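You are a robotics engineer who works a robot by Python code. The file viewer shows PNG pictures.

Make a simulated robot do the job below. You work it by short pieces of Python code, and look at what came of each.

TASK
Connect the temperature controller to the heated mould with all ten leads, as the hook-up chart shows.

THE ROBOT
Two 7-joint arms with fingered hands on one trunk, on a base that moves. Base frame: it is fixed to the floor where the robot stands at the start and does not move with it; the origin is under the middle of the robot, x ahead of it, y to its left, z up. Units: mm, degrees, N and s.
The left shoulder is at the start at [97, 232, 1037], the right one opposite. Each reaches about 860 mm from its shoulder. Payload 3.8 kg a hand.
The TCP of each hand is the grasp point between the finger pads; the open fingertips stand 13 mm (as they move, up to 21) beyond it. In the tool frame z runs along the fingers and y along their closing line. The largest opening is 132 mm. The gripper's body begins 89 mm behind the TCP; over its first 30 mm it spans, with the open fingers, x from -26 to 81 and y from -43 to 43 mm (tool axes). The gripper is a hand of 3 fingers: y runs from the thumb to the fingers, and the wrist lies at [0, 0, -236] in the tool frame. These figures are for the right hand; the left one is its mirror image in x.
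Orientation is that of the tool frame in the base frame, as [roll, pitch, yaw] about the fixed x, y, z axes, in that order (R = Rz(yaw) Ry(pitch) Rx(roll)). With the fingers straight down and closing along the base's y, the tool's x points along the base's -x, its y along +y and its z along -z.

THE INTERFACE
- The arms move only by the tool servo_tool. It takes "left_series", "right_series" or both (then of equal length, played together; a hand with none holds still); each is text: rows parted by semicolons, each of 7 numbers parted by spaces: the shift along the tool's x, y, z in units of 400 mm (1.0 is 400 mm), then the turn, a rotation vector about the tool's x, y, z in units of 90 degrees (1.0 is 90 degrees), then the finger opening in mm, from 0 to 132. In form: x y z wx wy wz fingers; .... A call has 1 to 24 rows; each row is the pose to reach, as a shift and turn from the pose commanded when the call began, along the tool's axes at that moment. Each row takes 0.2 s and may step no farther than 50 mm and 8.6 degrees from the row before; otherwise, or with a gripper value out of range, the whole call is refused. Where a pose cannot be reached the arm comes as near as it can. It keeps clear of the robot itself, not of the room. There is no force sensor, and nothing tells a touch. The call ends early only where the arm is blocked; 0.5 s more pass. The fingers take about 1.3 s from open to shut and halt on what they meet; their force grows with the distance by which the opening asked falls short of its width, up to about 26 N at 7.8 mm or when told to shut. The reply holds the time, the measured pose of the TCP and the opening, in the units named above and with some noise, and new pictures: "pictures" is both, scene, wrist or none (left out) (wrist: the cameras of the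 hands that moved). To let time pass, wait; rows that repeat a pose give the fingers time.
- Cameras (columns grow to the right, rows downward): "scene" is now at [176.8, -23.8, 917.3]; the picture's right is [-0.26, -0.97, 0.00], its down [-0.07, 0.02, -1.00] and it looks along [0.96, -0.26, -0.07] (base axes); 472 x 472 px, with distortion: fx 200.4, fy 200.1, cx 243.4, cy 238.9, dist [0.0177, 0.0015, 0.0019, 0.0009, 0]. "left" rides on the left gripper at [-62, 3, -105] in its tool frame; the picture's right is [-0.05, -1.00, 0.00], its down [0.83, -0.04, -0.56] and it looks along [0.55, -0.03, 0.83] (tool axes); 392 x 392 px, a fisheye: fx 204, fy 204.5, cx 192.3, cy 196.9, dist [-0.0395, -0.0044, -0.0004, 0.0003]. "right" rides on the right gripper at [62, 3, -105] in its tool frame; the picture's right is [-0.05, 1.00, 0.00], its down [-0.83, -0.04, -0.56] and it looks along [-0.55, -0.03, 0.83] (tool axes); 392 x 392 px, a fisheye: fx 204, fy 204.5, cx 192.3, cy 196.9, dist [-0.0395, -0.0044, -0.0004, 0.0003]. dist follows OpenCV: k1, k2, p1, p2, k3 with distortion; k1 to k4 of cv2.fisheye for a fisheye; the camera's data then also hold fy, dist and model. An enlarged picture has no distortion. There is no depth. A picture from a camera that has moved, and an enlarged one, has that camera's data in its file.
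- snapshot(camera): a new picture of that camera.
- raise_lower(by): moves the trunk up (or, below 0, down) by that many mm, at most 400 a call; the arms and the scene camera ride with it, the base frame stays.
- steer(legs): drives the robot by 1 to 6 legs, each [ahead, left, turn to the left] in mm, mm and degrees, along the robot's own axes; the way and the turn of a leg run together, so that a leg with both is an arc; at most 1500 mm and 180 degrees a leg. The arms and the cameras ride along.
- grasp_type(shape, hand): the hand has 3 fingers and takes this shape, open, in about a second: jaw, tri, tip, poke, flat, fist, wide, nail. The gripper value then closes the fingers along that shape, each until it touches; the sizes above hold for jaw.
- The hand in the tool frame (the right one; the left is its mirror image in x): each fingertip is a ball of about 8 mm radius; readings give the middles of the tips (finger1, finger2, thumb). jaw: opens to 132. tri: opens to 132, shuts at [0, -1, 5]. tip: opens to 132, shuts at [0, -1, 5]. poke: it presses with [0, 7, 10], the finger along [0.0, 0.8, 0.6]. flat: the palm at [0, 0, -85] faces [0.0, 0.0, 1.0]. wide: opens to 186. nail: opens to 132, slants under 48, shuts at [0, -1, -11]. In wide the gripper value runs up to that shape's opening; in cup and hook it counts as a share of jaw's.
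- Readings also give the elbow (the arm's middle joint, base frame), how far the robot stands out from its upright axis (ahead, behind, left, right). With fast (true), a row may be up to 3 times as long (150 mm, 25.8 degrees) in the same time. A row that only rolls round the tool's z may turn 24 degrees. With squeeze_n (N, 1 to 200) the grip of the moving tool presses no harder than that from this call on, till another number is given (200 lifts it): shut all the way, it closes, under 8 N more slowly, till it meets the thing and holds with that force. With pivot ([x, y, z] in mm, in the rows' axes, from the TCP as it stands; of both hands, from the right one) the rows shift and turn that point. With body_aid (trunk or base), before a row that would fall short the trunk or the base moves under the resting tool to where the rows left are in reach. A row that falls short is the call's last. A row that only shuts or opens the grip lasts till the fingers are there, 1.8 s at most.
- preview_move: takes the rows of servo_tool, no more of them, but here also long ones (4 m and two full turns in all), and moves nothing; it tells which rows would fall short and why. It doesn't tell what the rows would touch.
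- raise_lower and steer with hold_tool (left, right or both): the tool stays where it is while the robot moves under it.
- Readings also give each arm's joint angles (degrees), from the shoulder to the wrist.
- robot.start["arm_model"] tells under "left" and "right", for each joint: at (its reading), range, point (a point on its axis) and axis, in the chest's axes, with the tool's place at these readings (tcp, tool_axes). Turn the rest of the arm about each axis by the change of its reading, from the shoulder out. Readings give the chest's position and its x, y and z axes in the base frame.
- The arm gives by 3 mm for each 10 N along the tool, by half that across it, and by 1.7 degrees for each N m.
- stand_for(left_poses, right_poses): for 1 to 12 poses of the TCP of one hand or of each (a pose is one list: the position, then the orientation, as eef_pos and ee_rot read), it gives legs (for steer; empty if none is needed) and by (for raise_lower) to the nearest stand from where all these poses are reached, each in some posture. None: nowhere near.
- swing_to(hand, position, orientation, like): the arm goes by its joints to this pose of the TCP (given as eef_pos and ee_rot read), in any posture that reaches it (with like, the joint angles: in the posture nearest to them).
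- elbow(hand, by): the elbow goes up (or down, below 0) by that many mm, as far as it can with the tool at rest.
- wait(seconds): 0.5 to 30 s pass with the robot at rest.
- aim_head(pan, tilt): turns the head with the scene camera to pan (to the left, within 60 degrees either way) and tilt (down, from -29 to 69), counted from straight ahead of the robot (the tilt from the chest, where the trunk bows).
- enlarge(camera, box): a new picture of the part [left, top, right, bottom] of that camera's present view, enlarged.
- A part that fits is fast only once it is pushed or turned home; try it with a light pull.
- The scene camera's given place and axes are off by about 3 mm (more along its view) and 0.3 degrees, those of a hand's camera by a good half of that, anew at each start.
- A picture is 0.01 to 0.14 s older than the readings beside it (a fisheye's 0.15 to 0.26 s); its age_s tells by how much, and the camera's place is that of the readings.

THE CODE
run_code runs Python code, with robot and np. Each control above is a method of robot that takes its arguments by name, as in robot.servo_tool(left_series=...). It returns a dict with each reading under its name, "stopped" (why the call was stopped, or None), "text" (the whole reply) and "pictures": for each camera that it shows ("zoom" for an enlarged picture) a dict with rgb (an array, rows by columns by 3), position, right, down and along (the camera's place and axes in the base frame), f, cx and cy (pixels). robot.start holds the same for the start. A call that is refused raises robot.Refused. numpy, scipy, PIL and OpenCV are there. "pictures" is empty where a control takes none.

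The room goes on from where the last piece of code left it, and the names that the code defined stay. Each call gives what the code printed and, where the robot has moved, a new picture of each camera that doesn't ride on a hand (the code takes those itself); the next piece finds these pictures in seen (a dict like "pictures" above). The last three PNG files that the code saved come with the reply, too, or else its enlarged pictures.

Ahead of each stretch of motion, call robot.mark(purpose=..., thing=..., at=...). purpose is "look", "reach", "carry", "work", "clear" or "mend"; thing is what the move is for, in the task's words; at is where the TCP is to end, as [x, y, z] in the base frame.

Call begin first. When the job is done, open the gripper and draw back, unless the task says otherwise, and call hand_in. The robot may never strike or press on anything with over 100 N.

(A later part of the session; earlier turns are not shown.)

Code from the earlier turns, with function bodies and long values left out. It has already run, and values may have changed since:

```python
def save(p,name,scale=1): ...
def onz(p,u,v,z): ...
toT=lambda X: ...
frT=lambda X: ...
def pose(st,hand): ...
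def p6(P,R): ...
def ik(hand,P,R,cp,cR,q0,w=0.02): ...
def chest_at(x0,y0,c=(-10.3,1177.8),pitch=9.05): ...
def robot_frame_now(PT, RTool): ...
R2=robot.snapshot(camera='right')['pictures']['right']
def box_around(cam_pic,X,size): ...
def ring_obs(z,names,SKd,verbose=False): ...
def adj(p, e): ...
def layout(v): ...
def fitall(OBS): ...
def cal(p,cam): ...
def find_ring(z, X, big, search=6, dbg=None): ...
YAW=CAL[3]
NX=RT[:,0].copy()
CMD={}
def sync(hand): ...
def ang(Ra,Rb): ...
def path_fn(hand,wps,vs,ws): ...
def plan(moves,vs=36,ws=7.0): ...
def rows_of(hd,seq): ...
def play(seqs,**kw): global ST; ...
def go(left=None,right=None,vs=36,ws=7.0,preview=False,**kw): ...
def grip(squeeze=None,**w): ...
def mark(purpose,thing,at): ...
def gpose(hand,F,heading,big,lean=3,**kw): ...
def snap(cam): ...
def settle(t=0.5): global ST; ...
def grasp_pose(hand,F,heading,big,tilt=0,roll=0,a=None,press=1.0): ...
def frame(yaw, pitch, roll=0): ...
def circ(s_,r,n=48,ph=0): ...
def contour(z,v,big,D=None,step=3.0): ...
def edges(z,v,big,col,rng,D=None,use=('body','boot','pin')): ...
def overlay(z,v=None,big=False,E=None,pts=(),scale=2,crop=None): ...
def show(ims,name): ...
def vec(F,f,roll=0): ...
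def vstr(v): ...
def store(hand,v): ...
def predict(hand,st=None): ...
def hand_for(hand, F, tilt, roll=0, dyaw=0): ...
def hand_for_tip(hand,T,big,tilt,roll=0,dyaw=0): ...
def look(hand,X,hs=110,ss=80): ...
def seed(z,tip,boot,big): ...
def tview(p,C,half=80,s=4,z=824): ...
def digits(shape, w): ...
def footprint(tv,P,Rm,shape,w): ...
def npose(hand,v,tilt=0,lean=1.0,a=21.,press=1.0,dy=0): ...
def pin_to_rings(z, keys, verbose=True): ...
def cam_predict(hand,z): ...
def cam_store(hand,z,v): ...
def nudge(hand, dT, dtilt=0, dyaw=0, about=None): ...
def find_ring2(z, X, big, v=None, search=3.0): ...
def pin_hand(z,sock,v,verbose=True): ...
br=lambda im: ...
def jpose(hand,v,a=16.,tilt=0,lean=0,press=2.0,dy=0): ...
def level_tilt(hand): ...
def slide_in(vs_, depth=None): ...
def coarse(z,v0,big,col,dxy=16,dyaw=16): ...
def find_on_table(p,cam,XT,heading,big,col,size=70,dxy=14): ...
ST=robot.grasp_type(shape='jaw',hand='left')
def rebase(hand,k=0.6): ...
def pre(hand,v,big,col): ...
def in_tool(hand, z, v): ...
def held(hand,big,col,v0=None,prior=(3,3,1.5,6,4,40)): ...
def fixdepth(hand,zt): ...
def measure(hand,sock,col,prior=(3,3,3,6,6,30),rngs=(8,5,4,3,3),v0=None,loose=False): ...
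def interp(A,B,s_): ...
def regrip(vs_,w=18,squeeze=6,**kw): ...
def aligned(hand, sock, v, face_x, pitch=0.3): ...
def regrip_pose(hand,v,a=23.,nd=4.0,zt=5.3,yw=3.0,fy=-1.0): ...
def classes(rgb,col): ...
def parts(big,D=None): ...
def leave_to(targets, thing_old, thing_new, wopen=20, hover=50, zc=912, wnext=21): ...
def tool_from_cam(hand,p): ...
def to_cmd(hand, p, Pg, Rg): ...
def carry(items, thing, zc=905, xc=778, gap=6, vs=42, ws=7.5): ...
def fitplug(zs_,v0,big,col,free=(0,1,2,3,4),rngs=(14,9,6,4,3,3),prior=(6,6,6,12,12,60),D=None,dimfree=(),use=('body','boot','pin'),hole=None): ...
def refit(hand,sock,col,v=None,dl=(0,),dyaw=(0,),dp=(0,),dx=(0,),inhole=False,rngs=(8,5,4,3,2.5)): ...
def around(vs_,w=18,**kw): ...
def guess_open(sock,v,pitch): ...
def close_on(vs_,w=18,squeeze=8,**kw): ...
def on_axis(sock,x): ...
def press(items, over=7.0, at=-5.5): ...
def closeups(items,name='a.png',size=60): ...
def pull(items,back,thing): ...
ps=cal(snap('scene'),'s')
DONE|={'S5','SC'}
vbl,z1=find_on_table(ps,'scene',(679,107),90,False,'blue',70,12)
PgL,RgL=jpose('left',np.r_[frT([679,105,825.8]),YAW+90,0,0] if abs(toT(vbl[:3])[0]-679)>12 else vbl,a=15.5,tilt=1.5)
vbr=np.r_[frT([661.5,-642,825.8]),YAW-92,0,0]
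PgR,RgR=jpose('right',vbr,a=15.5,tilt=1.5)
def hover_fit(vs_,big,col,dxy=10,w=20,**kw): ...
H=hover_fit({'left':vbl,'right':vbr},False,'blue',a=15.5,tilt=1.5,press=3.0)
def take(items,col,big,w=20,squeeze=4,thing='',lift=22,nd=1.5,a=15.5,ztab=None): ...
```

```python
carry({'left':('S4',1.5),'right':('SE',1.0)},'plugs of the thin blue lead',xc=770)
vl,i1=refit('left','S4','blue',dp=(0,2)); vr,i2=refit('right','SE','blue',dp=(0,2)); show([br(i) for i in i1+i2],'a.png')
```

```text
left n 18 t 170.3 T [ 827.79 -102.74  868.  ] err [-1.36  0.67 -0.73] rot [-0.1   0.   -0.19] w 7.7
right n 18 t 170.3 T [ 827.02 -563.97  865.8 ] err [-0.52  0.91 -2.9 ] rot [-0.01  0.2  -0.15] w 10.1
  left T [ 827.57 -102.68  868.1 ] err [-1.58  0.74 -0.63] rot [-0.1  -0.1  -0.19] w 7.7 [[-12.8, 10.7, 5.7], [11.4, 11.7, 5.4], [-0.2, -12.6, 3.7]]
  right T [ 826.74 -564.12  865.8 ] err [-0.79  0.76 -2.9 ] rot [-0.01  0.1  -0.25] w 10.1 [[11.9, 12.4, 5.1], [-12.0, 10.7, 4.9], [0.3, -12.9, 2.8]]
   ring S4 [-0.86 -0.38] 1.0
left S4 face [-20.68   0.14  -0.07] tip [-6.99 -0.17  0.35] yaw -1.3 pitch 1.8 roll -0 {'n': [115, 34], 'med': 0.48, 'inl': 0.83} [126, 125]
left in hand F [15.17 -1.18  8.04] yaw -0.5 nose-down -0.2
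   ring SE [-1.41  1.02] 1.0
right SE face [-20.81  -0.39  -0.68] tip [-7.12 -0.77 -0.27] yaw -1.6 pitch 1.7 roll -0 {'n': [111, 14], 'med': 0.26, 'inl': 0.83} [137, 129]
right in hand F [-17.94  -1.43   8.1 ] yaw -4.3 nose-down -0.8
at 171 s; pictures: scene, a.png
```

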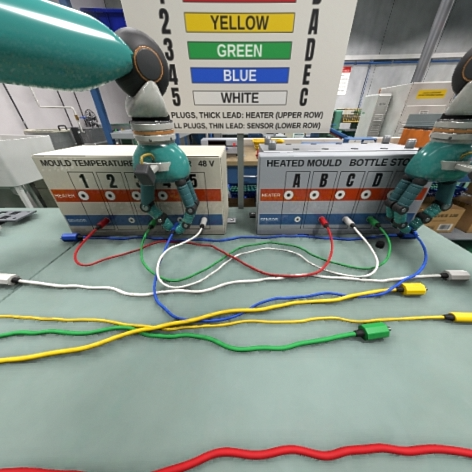

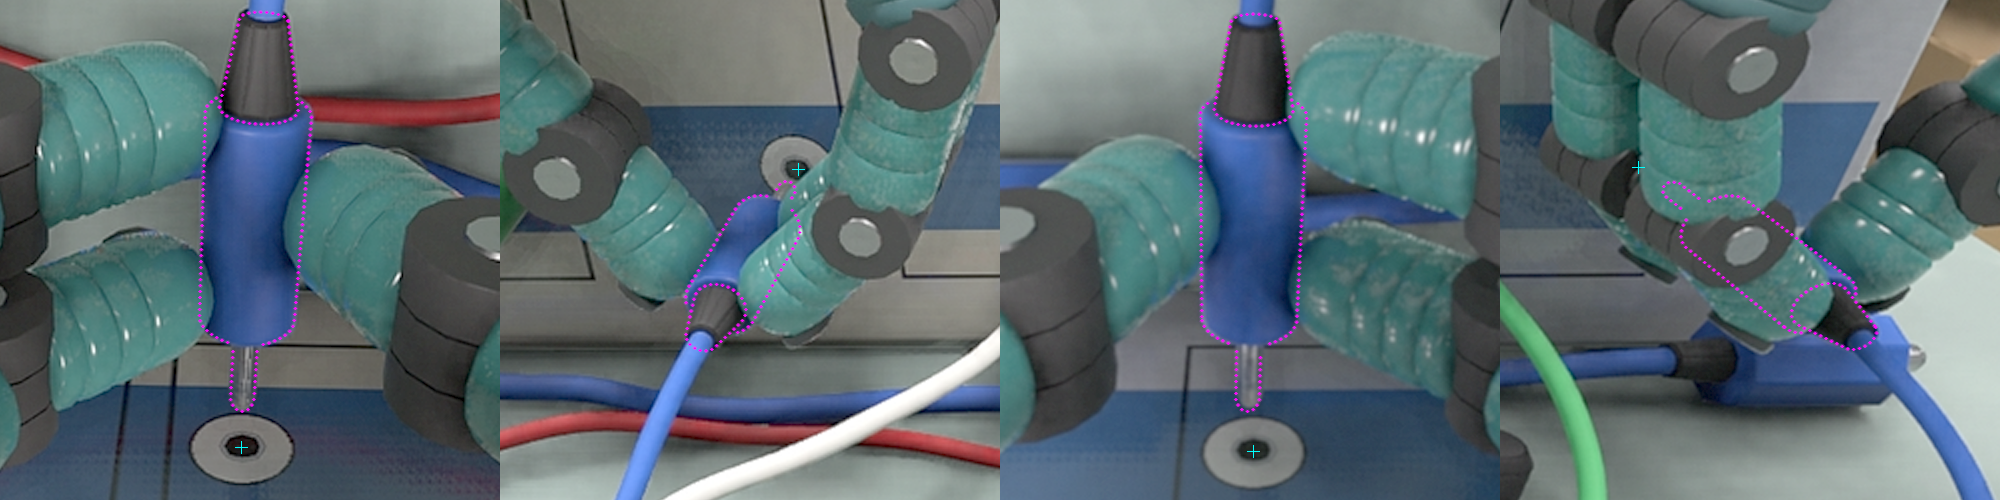

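```python
mark('work','plugs of the thin blue lead into sensor sockets 4 and E',CMD['left'][0]+NX*11)
go(left=[(*aligned('left','S4',vl,-15.5,pitch=1.0),0,4),(*aligned('left','S4',vl,-9.0,pitch=1.0),0,4)],right=[(*aligned('right','SE',vr,-15.5,pitch=1.2),0,4),(*aligned('right','SE',vr,-9.0,pitch=1.2),0,4)]); settle()
vl,i1=refit('left','S4','blue',dp=(0,3),inhole=True); vr,i2=refit('right','SE','blue',dp=(0,3,6),inhole=True); show([br(i) for i in i1+i2],'a.png')
```

```text
left n 4 t 172.1 T [ 839.85 -103.7   870.  ] err [-1.1   0.21  0.59] rot [-0.1  -0.07 -0.11] w 7.6
right n 4 t 172.1 T [ 839.37 -564.27  869.5 ] err [-0.04  0.72 -0.45] rot [-0.05  0.07 -0.42] w 10.2
  left T [ 840.16 -103.75  869.9 ] err [-0.79  0.16  0.49] rot [-0.1  -0.07 -0.11] w 7.2 [[-12.8, 10.7, 5.7], [11.4, 11.7, 5.4], [-0.2, -12.6, 3.7]]
  right T [ 838.94 -563.03  870.2 ] err [-0.46  1.96  0.25] rot [ 0.07 -0.12 -0.42] w 9.5 [[11.8, 9.5, 3.7], [-11.1, 10.2, 5.5], [-0.2, -10.9, 2.5]]
   ring S4 [-0.45 -1.21] 0.84
left S4 face [-9.88 -0.15  0.32] tip [3.82 0.06 0.48] yaw 0.9 pitch 0.6 roll -0 {'n': [90, 33], 'med': 0.33, 'inl': 0.93} [138, 136]
left in hand F [14.22 -1.52  8.03] yaw -1.3 nose-down 0.2
   ring SE [-1.23 -0.2 ] 0.72
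right SE face [-9.69  0.12 -1.34] tip [ 3.9  -0.07  0.42] yaw -0.8 pitch 7.4 roll -0 {'n': [88, 43], 'med': 0.34, 'inl': 0.92} [143, 142, 133]
right in hand F [-15.09  -1.34  10.74] yaw -4.9 nose-down -6.8
at 173 s; pictures: scene, a.png
```

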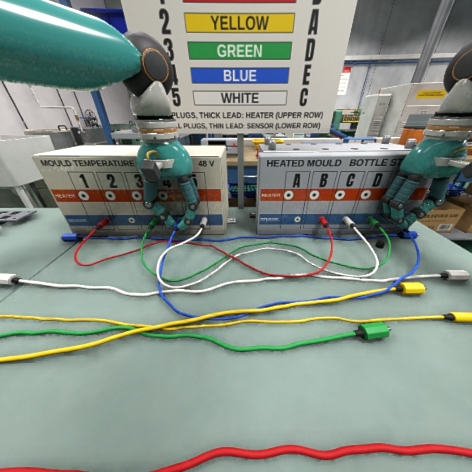

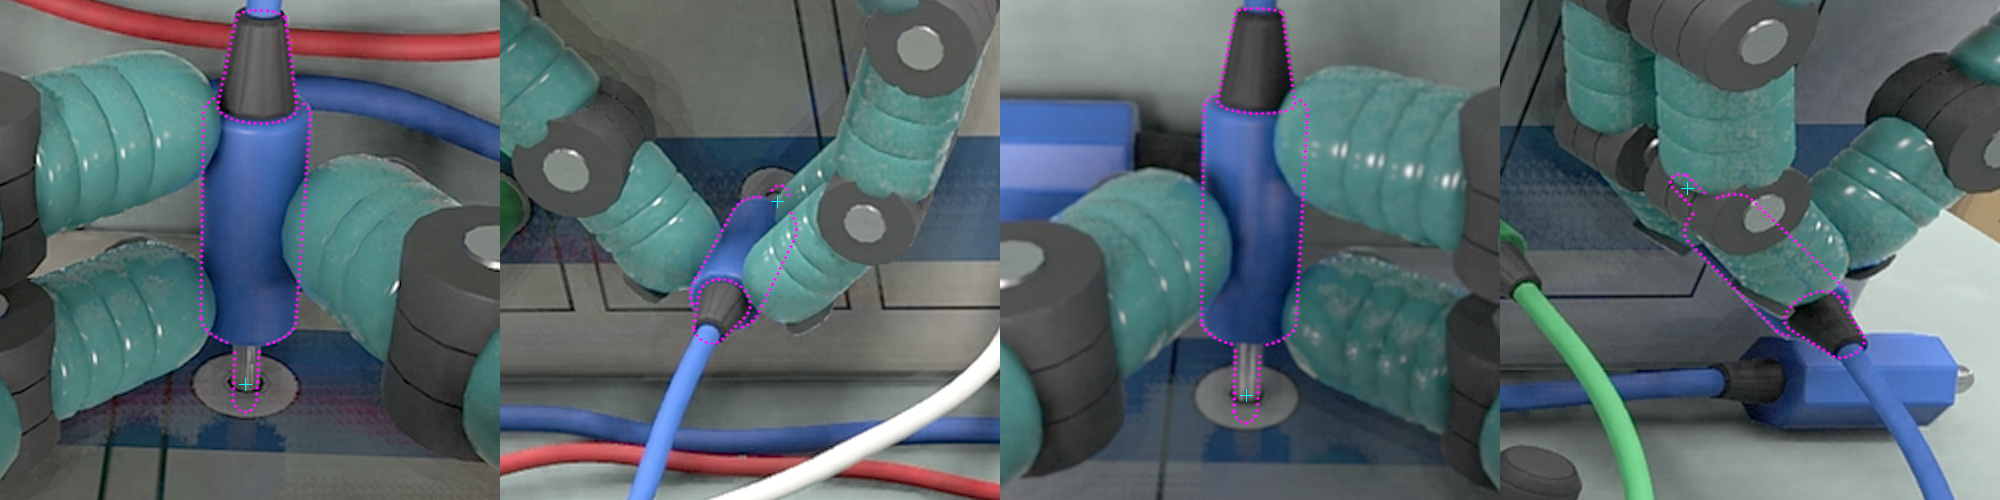

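```python
vl=guess_open('S4',vl,5.5); vr=guess_open('SE',vr,7.0)
mark('work','plugs of the thin blue lead, taken farther back for pressing',CMD['right'][0]+frT([-8,0,-9]))
around({'left':vl,'right':vr})
vl,i1=refit('left','S4','blue',vl,dp=(-3,0,3),inhole=True); vr,i2=refit('right','SE','blue',vr,dp=(-3,0,3),inhole=True); show([br(i) for i in i1+i2],'a.png')
```

```text
planned in-hand axis [ 1.   -0.05  0.07]
left shift [-9.45  1.24 -6.07] turn 8.9
  planned in-hand axis [-1.   -0.05  0.07]
right shift [-8.58 -0.09 -8.05] turn 10.6
left n 3 t 174.6 T [ 830.99 -102.47  862.8 ] err [-0.52  0.2  -0.54] rot [ 0.01 -0.27  0.06] w 17.0
right n 3 t 174.6 T [ 832.16 -564.87  860.9 ] err [ 1.33  0.21 -1.  ] rot [ 0.13 -0.02 -0.33] w 17.8
  left T [ 830.99 -102.47  862.9 ] err [-0.52  0.2  -0.44] rot [ 0.01 -0.17  0.06] w 17.0 [[-12.5, 17.2, 4.9], [11.2, 16.9, 6.5], [0.4, -17.6, 4.0]]
  right T [ 832.2  -565.06  861.  ] err [ 1.37  0.01 -0.9 ] rot [ 0.23  0.08 -0.31] w 17.8 [[12.2, 16.3, 5.4], [-12.0, 17.2, 5.0], [0.3, -18.3, 4.1]]
   ring S4 [-0.28  0.07] 0.79
left S4 face [-10.22  -0.11  -0.8 ] tip [3.41 0.15 0.59] yaw 1.1 pitch 5.8 roll -0 {'n': [126, 57], 'med': 0.38, 'inl': 0.97} [202, 201, 197]
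left in hand F [22.34 -0.12  7.24] yaw -3.0 nose-down 3.8
   ring SE [-1.13 -0.22] 0.81
right SE face [-10.24   0.41  -1.22] tip [3.33 0.02 0.6 ] yaw -1.6 pitch 7.6 roll -0 {'n': [112, 28], 'med': 0.3, 'inl': 0.94} [164, 164, 160]
right in hand F [-22.94  -0.03   7.55] yaw -3.9 nose-down 3.1
at 175 s; pictures: scene, a.png
```

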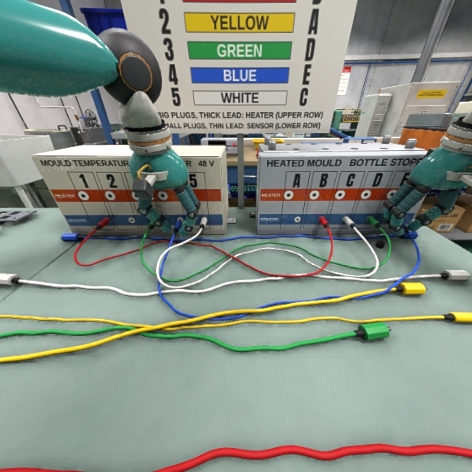

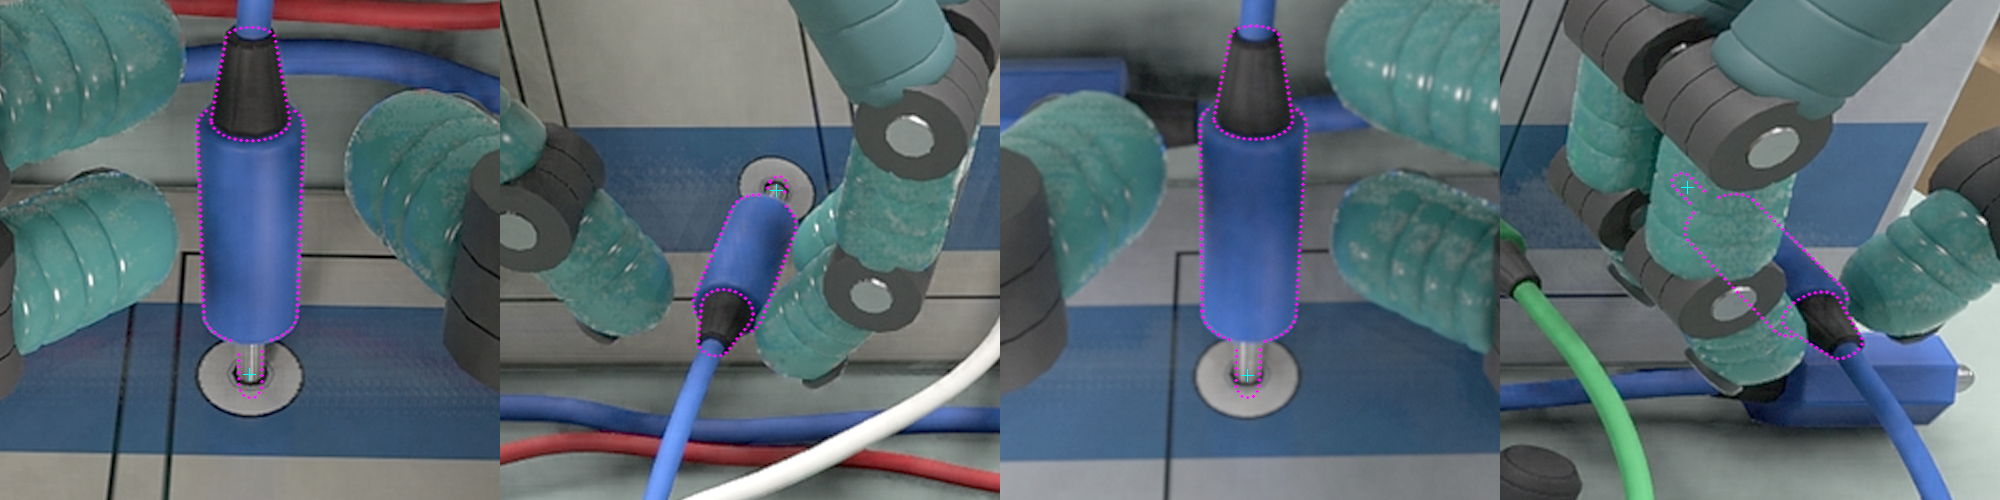

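```python
close_on({'left':vl,'right':vr})
go(left=[(*aligned('left','S4',vl,-9.5),0,4),(*aligned('left','S4',vl,-5.5),0,3)],right=[(*aligned('right','SE',vr,-9.5),0,4),(*aligned('right','SE',vr,-5.5),0,3)],ws=5); settle()
vl,i1=refit('left','S4','blue',on_axis('S4',-7),dx=(-1.5,0,1.5),inhole=True); vr,i2=refit('right','SE','blue',on_axis('SE',-7),dx=(-1.5,0,1.5),inhole=True); show([br(i) for i in i1+i2],'a.png')
```

```text
planned in-hand axis [ 1.   -0.05  0.07]
left trim [-0.63 -0.84 -0.51] turn 0.2
  planned in-hand axis [-1.   -0.05  0.07]
right trim [-0.    1.35 -0.99] turn 1.2
left n 2 t 176.6 T [ 831.32 -103.73  862.7 ] err [ 0.45 -0.21 -0.13] rot [ 0.13  0.21 -0.02] w 5.3
right n 2 t 176.6 T [ 829.93 -563.24  860.6 ] err [-0.89  0.49 -0.31] rot [ 0.34 -0.2  -0.31] w 7.2
left n 3 t 177.7 T [ 834.1 -101.7  866.5] err [-1.88  1.26  0.21] rot [ 0.22  0.12 -0.09] w 4.9
right n 3 t 177.7 T [ 832.14 -565.89  866.  ] err [-3.89 -1.08  0.44] rot [ 0.21 -0.   -0.31] w 7.1
  left T [ 834.33 -101.86  866.5 ] err [-1.64  1.1   0.21] rot [ 0.22  0.12 -0.09] w 4.9 [[-11.4, 10.2, 4.6], [12.4, 12.4, 5.9], [0.2, -10.7, 3.7]]
  right T [ 832.34 -565.85  866.2 ] err [-3.69 -1.05  0.64] rot [ 0.11 -0.01 -0.42] w 7.1 [[11.6, 10.2, 5.4], [-12.7, 12.0, 6.2], [-0.4, -12.0, 3.5]]
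   ring S4 [ 0.48 -0.21] 0.72
left S4 face [-7.78  0.16  0.24] tip [5.91 0.18 0.43] yaw 0.1 pitch 0.8 roll 0 {'n': [78, 20], 'med': 0.35, 'inl': 0.96} [111, 110, 109]
left in hand F [22.14 -0.65  8.05] yaw -3.2 nose-down 3.2
   ring SE [-1.92  0.49] 0.68
right SE face [-7.04  0.02  0.36] tip [ 6.65 -0.18  0.34] yaw -0.8 pitch -0.1 roll 0 {'n': [75, 4], 'med': 0.39, 'inl': 0.95} [84, 82, 80]
right in hand F [-23.16  -0.24   6.88] yaw -3.7 nose-down 4.4
at 178 s; pictures: scene, a.png
```

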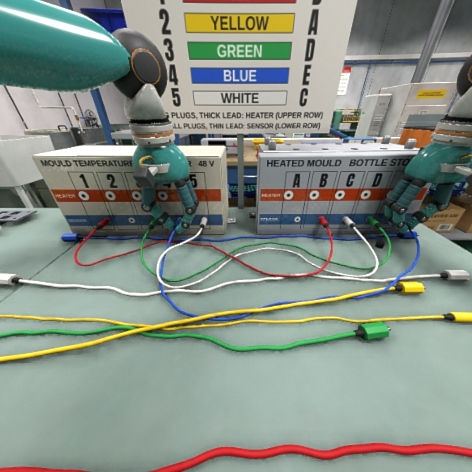

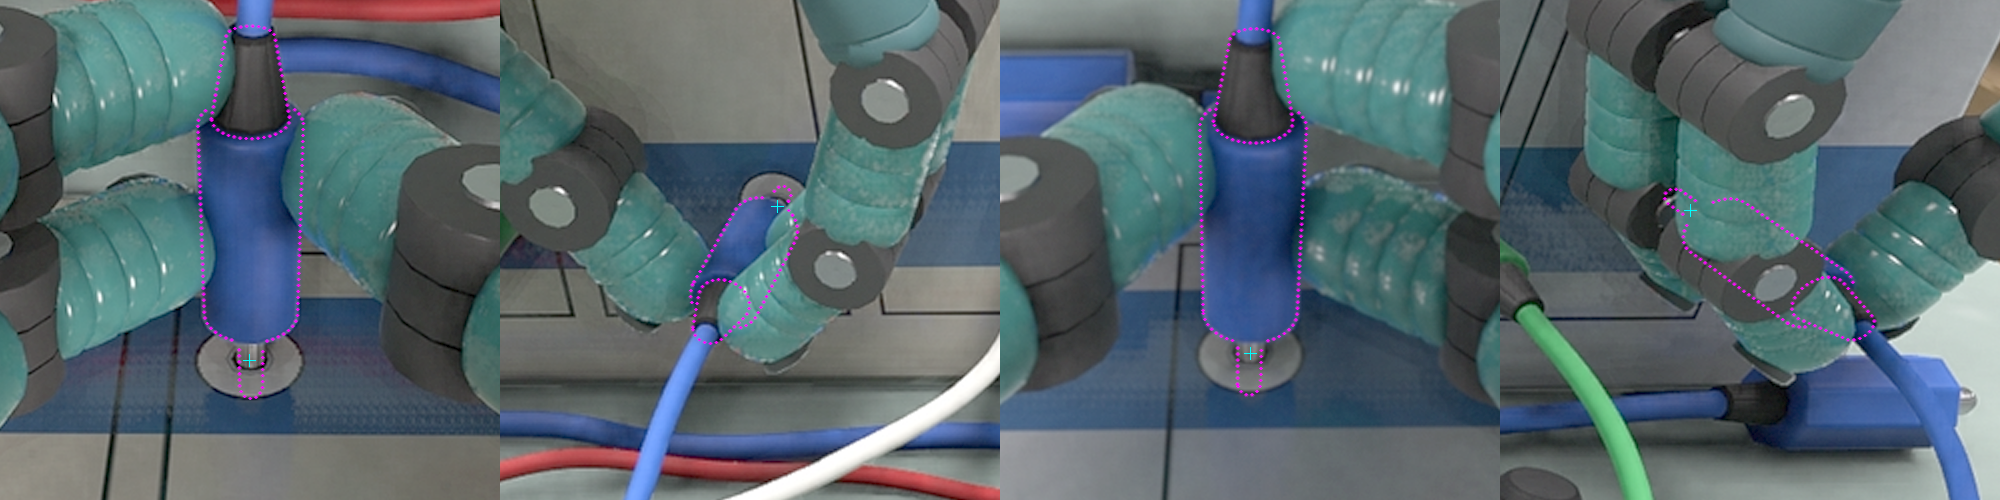

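```python
mark('work','plugs of the thin blue lead pressed home',CMD['left'][0]+NX*7)
press({'left':(0,0.0),'right':(0,0)},over=8.8)
closeups({'left':'S4','right':'SE'})
```

```text
left n 6 t 179.7 T [ 842.79 -100.84  868.4 ] err [-7.49  2.12  1.21] rot [0.24 0.52 0.01] w 5.0
right n 6 t 179.7 T [ 842.17 -565.7   865.7 ] err [-8.16 -0.89 -0.76] rot [-0.03  0.68 -0.32] w 6.6
  left T [ 842.89 -100.82  868.5 ] err [-7.39  2.14  1.31] rot [ 0.04  0.53 -0.2 ] w 5.0 [[-12.2, 10.1, 4.7], [12.2, 10.7, 5.9], [0.2, -10.6, 3.0]]
  right T [ 842.25 -565.58  865.7 ] err [-8.08 -0.78 -0.76] rot [-0.03  0.68 -0.32] w 6.6 [[11.6, 10.2, 5.4], [-11.1, 11.2, 4.5], [0.0, -10.5, 2.9]]
at 180 s; pictures: scene, a.png
```

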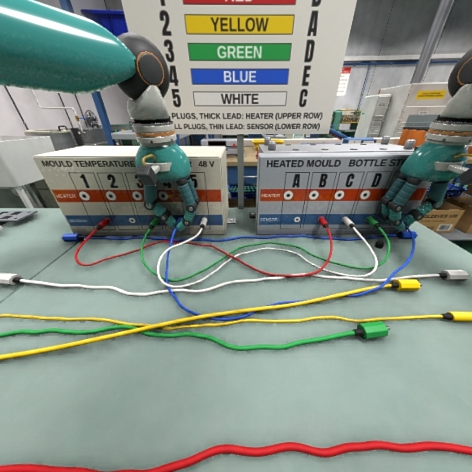

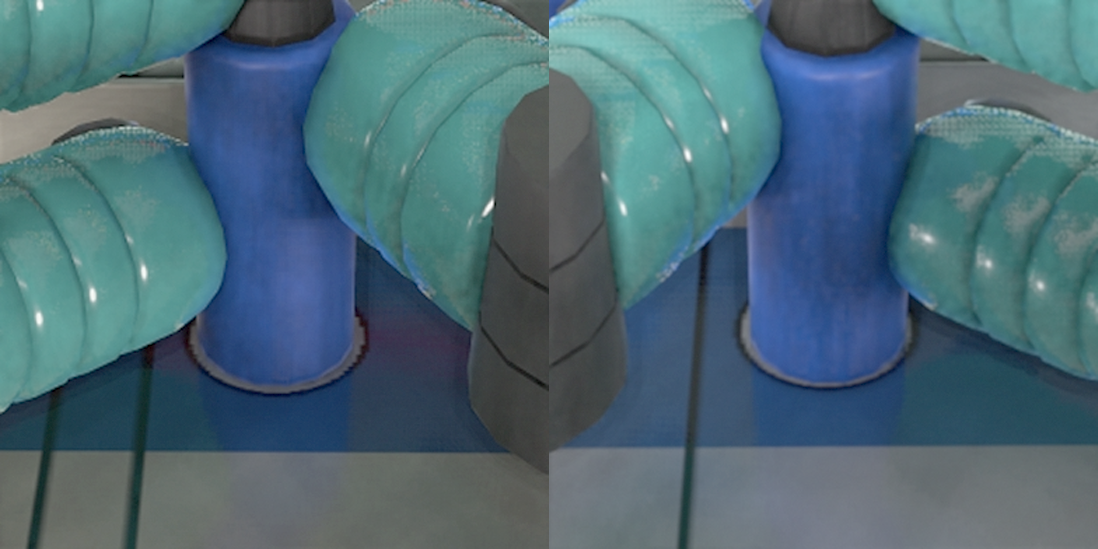

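```python
pull(['left','right'],10.5,'plugs of the thin blue lead')
closeups({'left':'S4','right':'SE'})
ps=cal(snap('scene'),'s'); save(ps,'b.png',2)
vyr,z2=find_on_table(ps,'scene',(647,-540),-90,False,'yellow',80,14)
pl=cal(snap('left'),'l'); save(pl,'c.png',2)
```

```text
left n 4 t 181.6 T [ 840.34 -102.5   867.2 ] err [0.57 0.46 0.71] rot [-0.2  -0.26 -0.02] w 4.9
right n 4 t 181.6 T [ 841.57 -562.96  865.7 ] err [ 1.74  1.84 -0.06] rot [ 0.02 -0.12 -0.42] w 6.4
  left T [ 840.34 -102.5   867.1 ] err [0.57 0.46 0.61] rot [-0.2  -0.26 -0.02] w 5.8 [[-11.7, 10.4, 5.1], [12.2, 10.7, 5.9], [-0.3, -10.9, 3.9]]
  right T [ 841.36 -562.9   865.5 ] err [ 1.53  1.91 -0.26] rot [ 0.02 -0.12 -0.42] w 5.6 [[12.1, 10.1, 5.3], [-11.0, 12.0, 6.4], [-0.3, -13.4, 3.3]]
yellow F [ 644.43 -537.28  825.8 ] yaw -90.5 pitch 0.0 roll 0 {'n': [131], 'med': 0.44, 'inl': 0.87} 1.62
at 182 s; pictures: scene, a.png, b.png, c.png
```

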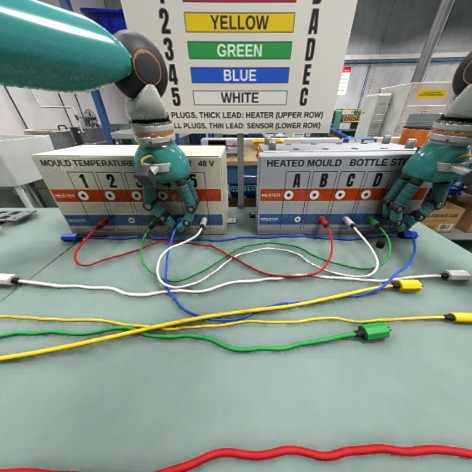

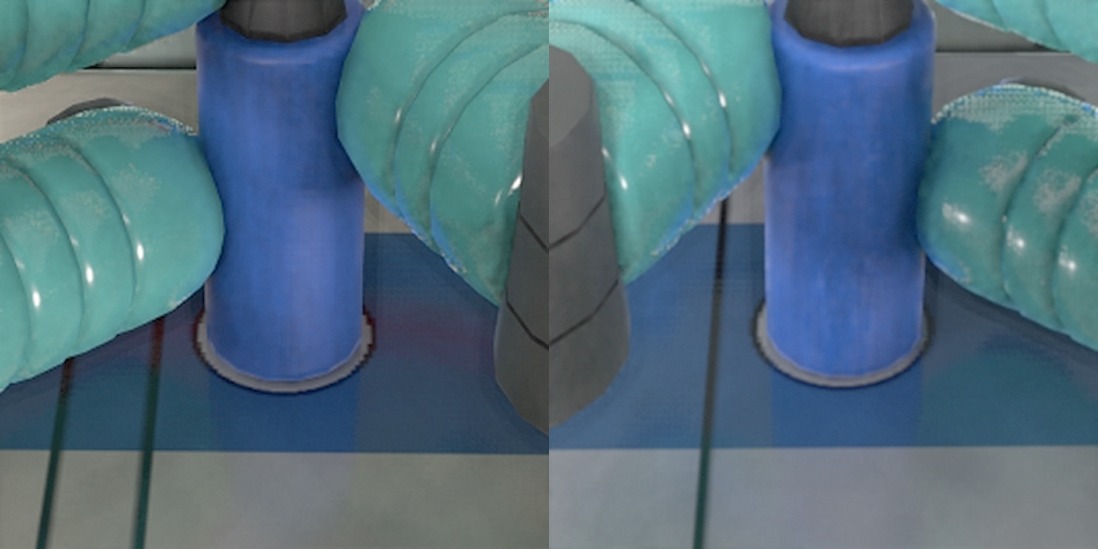

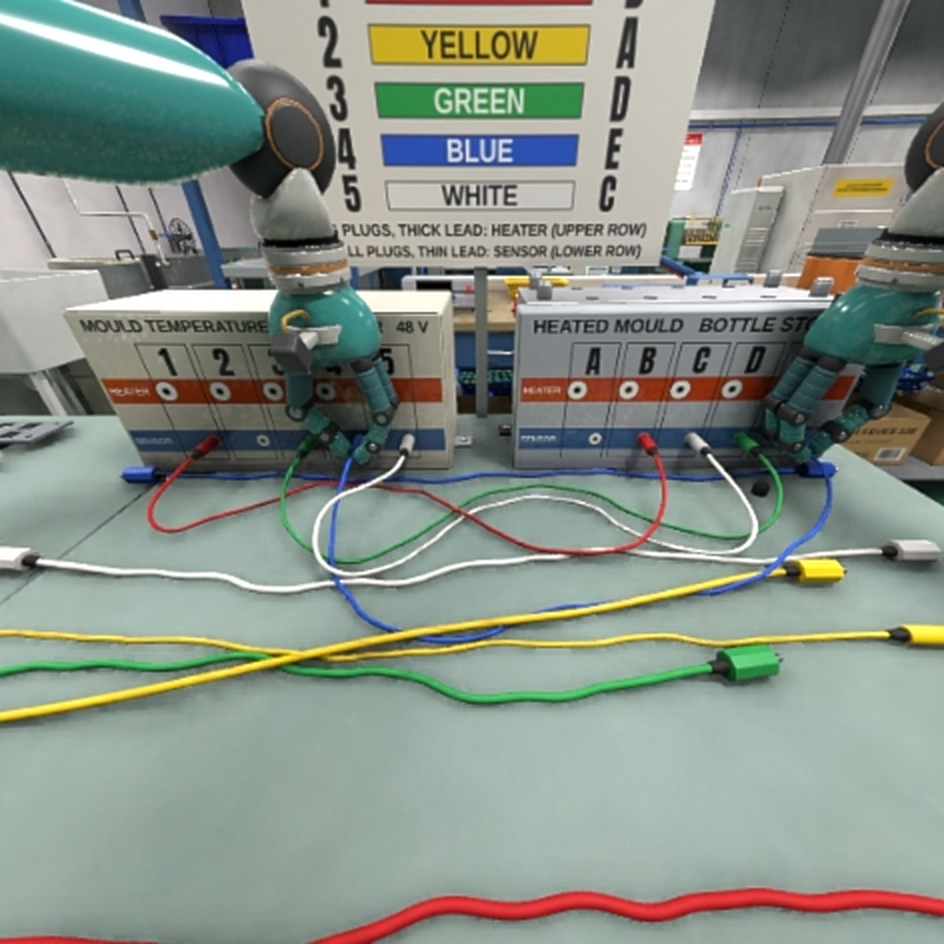

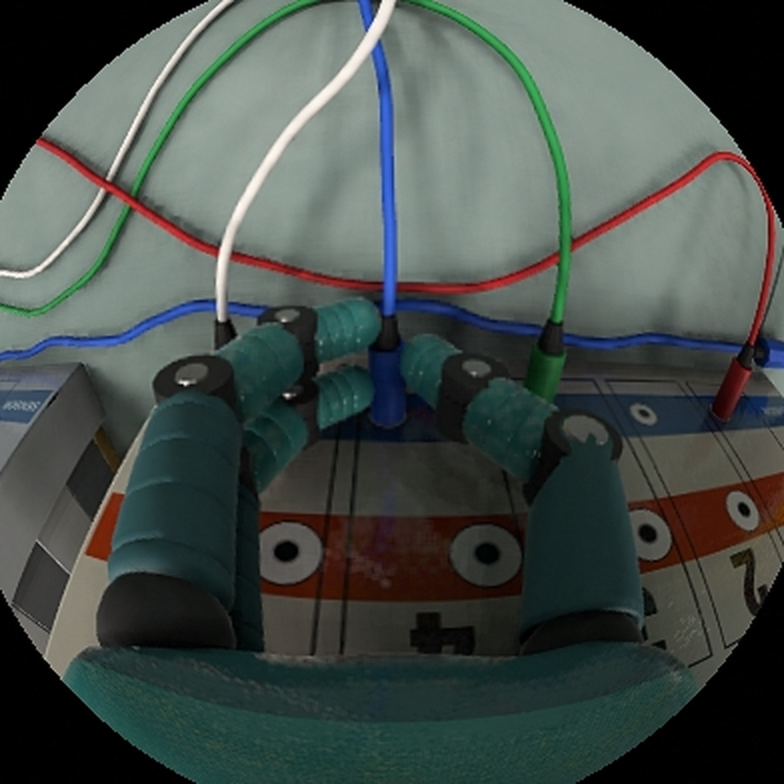

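```python
DONE|={'S4','SE'}
vyl=np.r_[frT([650.5,213,825.8]),YAW+89,0,0]
PgL,RgL=jpose('left',vyl,a=15.5,tilt=1.5); PgR,RgR=jpose('right',vyr,a=15.5,tilt=1.5)
leave_to({'left':(PgL,RgL),'right':(PgR,RgR)},'plugs of the thin blue lead','plugs of the thin yellow lead',hover=40); settle()
H=hover_fit({'left':vyl,'right':vyr},False,'yellow',a=15.5,tilt=1.5,press=3.0)
```

```text
left n 1 t 183.2 T [ 839.77 -102.7   866.8 ] err [-0.01  0.25  0.31] rot [-0.19 -0.16 -0.02] w 21.7
right n 1 t 183.2 T [ 839.39 -564.37  865.2 ] err [-0.44  0.43 -0.56] rot [ 0.01 -0.02 -0.42] w 19.5
left n 22 t 188.1 T [650.45 199.48 872.5 ] err [ 0.23  2.19 -0.31] rot [-0.01 -0.3  -0.24] w 22.1
right n 22 t 188.1 T [ 645.45 -519.33  873.8 ] err [0.87 2.24 0.99] rot [ 0.1  -0.4  -0.19] w 19.8
  left T [650.35 198.95 872.6 ] err [ 0.12  1.66 -0.21] rot [-0.01 -0.3  -0.34] w 22.1 [[-11.8, 18.4, 4.8], [11.5, 18.3, 5.6], [0.6, -20.2, 4.0]]
  right T [ 645.12 -519.19  873.3 ] err [0.54 2.39 0.49] rot [ 0.1  -0.4  -0.19] w 19.8 [[12.2, 20.1, 6.1], [-12.1, 17.4, 5.8], [0.8, -18.9, 4.2]]
yellow F [656.42 212.39 825.8 ] yaw 89.2 pitch 0.0 roll 0 {'n': [132], 'med': 0.46, 'inl': 0.83} 1.69
yellow F [ 645.54 -536.63  825.8 ] yaw -91.1 pitch 0.0 roll 0 {'n': [129], 'med': 0.49, 'inl': 0.78} 1.7
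at 189 s; pictures: scene, a.png
```

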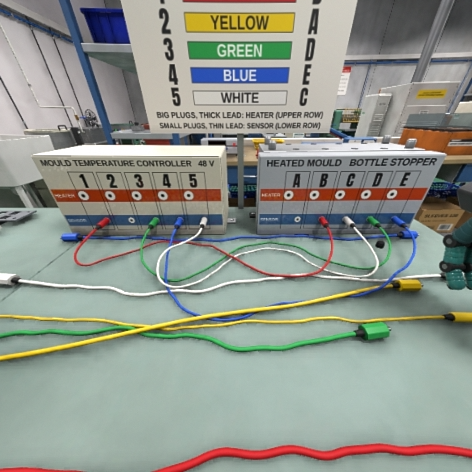

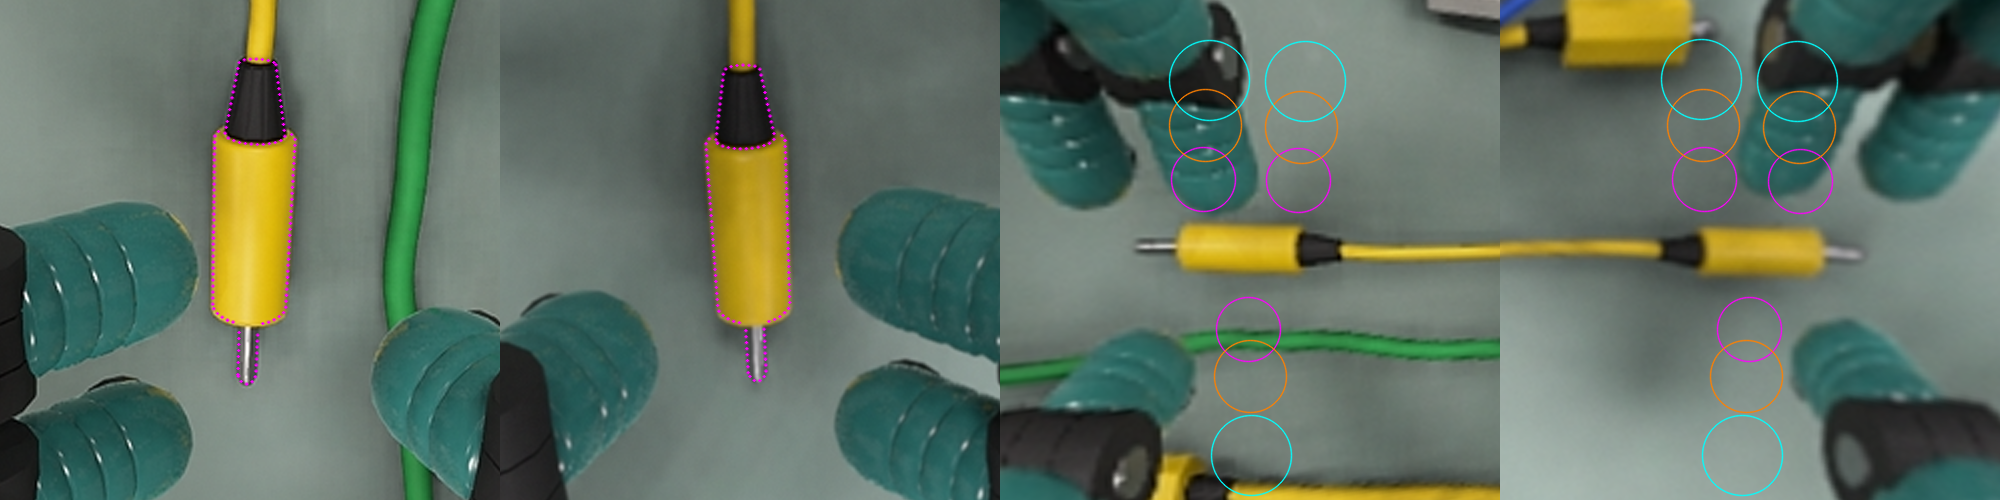

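```python
H['left']=(H['left'][0],jpose('left',H['left'][2],a=15.5,tilt=1.5,press=3.0,dy=-2.0))
take(H,'yellow',False,w={'left':16,'right':20},thing='plugs of the thin yellow lead')
```

```text
left n 5 t 189.8 T [656.08 195.93 834.5 ] err [-0.45  1.52  2.1 ] rot [ 0.1   0.1  -0.32] w 16.0
right n 5 t 189.8 T [ 644.56 -522.85  834.4 ] err [-0.65  0.35  3.29] rot [ 0.09 -0.3  -0.37] w 20.3
left n 1 t 190.5 T [657.54 196.29 835.6 ] err [1.   1.88 3.2 ] rot [ 0.1   0.1  -0.42] w 5.6
right n 1 t 190.5 T [ 644.41 -521.45  834.9 ] err [-0.8   1.74  3.79] rot [ 0.29 -0.51 -0.26] w 7.7
left n 3 t 192.2 T [657.16 195.01 855.1 ] err [0.63 0.6  0.7 ] rot [-0.    0.   -0.32] w 7.4
right n 3 t 192.2 T [ 645.27 -522.82  854.  ] err [0.06 0.37 0.89] rot [ 0.09 -0.3  -0.27] w 5.9
left in hand F [14.64  0.11  6.05] yaw -0.5 nose-down -0.5
    {'n': [126], 'med': 0.23, 'inl': 0.81}
   tips [[-13.0, 11.9, 5.0], [11.9, 11.7, 5.2], [0.2, -11.5, 4.2]]
right in hand F [-14.48  -0.26   8.59] yaw -1.8 nose-down 0.3
    {'n': [129], 'med': 0.23, 'inl': 0.8}
   tips [[12.0, 12.7, 5.8], [-11.5, 11.5, 5.3], [0.2, -12.7, 3.4]]
at 192 s; pictures: scene, a.png
```

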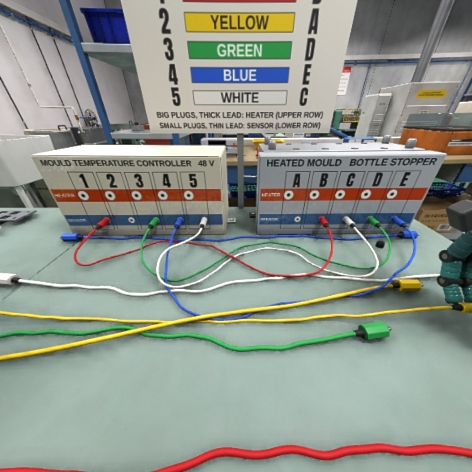

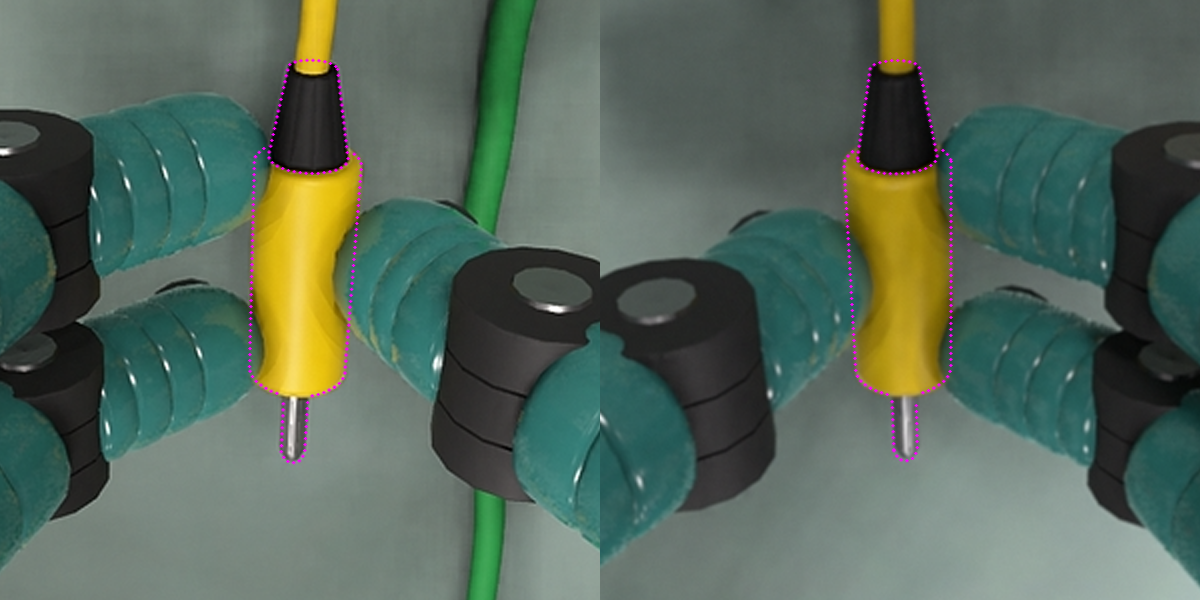

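```python
carry({'left':('S2',1.0),'right':('SA',1.0)},'plugs of the thin yellow lead',xc=755)
vl,i1=refit('left','S2','yellow',dp=(0,2)); vr,i2=refit('right','SA','yellow',dp=(0,2)); show([br(i) for i in i1+i2],'a.png')
```

```text
left n 17 t 196.1 T [828.23   0.8  867.7 ] err [-0.51 -0.78 -0.81] rot [0.   0.1  0.02] w 7.9
right n 17 t 196.1 T [ 831.59 -358.16  869.1 ] err [ 0.86 -1.12  0.37] rot [ 0.  -0.1 -0.2] w 5.9
  left T [828.03   0.76 867.6 ] err [-0.7  -0.81 -0.91] rot [0.   0.   0.12] w 7.9 [[-13.0, 11.9, 5.0], [11.9, 11.7, 5.2], [0.2, -11.5, 4.2]]
  right T [ 831.82 -358.32  868.7 ] err [ 1.09 -1.28 -0.03] rot [ 0.  -0.1 -0.2] w 5.9 [[12.0, 12.7, 5.8], [-11.5, 11.5, 5.3], [0.2, -12.7, 3.4]]
   ring S2 [-0.91 -0.31] 1.0
left S2 face [-21.21  -0.2   -0.37] tip [-7.52 -0.45 -0.24] yaw -1.1 pitch 0.6 roll -0 {'n': [121, 32], 'med': 0.32, 'inl': 0.9} [168, 168]
left in hand F [14.97  0.22  7.44] yaw 0.6 nose-down 0.4
   ring SA [-0.38  0.38] 0.93
right SA face [-17.86  -1.95   0.72] tip [-4.16 -1.84  1.  ] yaw 0.5 pitch 1.2 roll 0 {'n': [123, 50], 'med': 0.33, 'inl': 0.9} [188, 181]
right in hand F [-15.     0.13   9.11] yaw -1.1 nose-down -0.1
at 197 s; pictures: scene, a.png
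```

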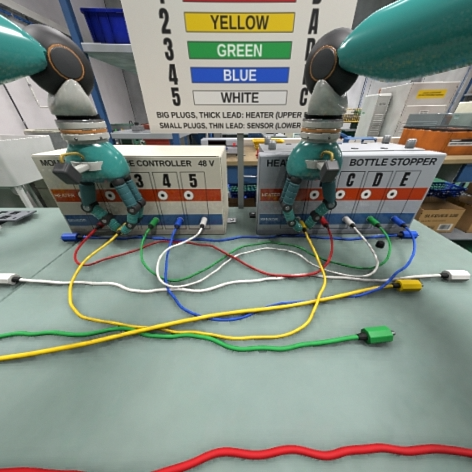

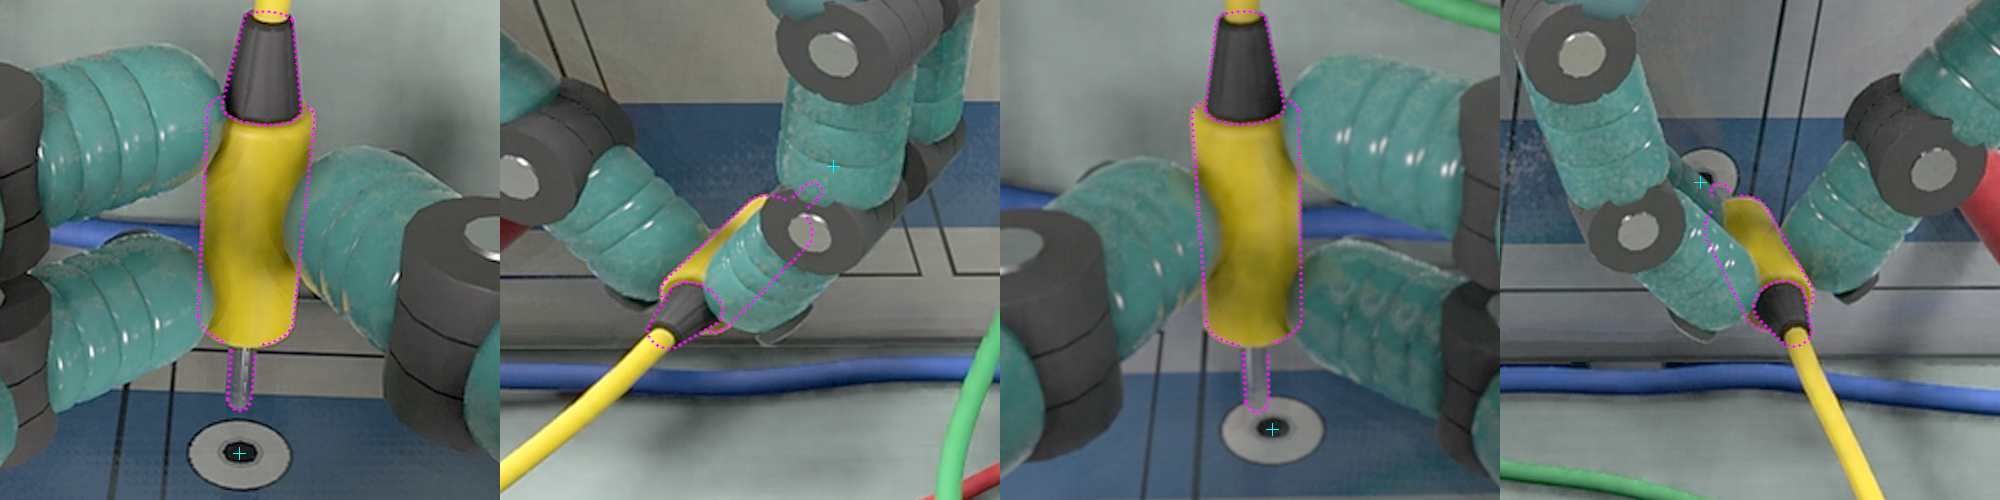

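```python
mark('work','plugs of the thin yellow lead into sensor sockets 2 and A',CMD['left'][0]+NX*11)
go(left=[(*aligned('left','S2',vl,-16,pitch=0.6),0,4),(*aligned('left','S2',vl,-9.2,pitch=0.6),0,4)],right=[(*aligned('right','SA',vr,-16.5,pitch=1.0),0,2),(*aligned('right','SA',vr,-9.5,pitch=1.0),0,4)]); settle()
vl,i1=refit('left','S2','yellow',dp=(0,3),inhole=True); vr,i2=refit('right','SA','yellow',dp=(0,3,6),inhole=True); show([br(i) for i in i1+i2],'a.png')
```

```text
left n 4 t 197.8 T [839.54   1.22 868.  ] err [-1.21 -0.28 -1.27] rot [-0.    0.13 -0.14] w 8.0
right n 4 t 197.8 T [ 838.57 -355.16  869.1 ] err [-0.54 -0.21  0.63] rot [ 0.1  -0.18 -0.21] w 5.2
  left T [839.55   1.12 868.  ] err [-1.19 -0.37 -1.27] rot [-0.    0.13 -0.14] w 8.0 [[-12.0, 11.1, 4.7], [11.9, 11.7, 5.2], [0.2, -11.5, 4.2]]
  right T [ 838.65 -355.05  869.2 ] err [-0.46 -0.09  0.73] rot [-0.   -0.19 -0.21] w 5.6 [[11.7, 10.8, 4.7], [-11.5, 11.5, 5.3], [0.1, -12.5, 4.7]]
   ring S2 [ 0.71 -0.21] 0.82
left S2 face [-10.25   0.47   0.42] tip [3.45 0.2  0.4 ] yaw -1.1 pitch -0.0 roll -0 {'n': [100, 35], 'med': 0.42, 'inl': 0.87} [128, 121]
left in hand F [14.61  0.4   8.39] yaw 1.5 nose-down 0.9
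   ring SA [-0.42 -0.94] 0.93
right SA face [-10.68   0.15  -0.25] tip [ 3.01 -0.05  0.38] yaw -0.8 pitch 2.6 roll 0 {'n': [99, 48], 'med': 0.31, 'inl': 0.93} [169, 167, 167]
right in hand F [-14.79  -0.89   8.51] yaw -1.9 nose-down -1.6
at 198 s; pictures: scene, a.png
```

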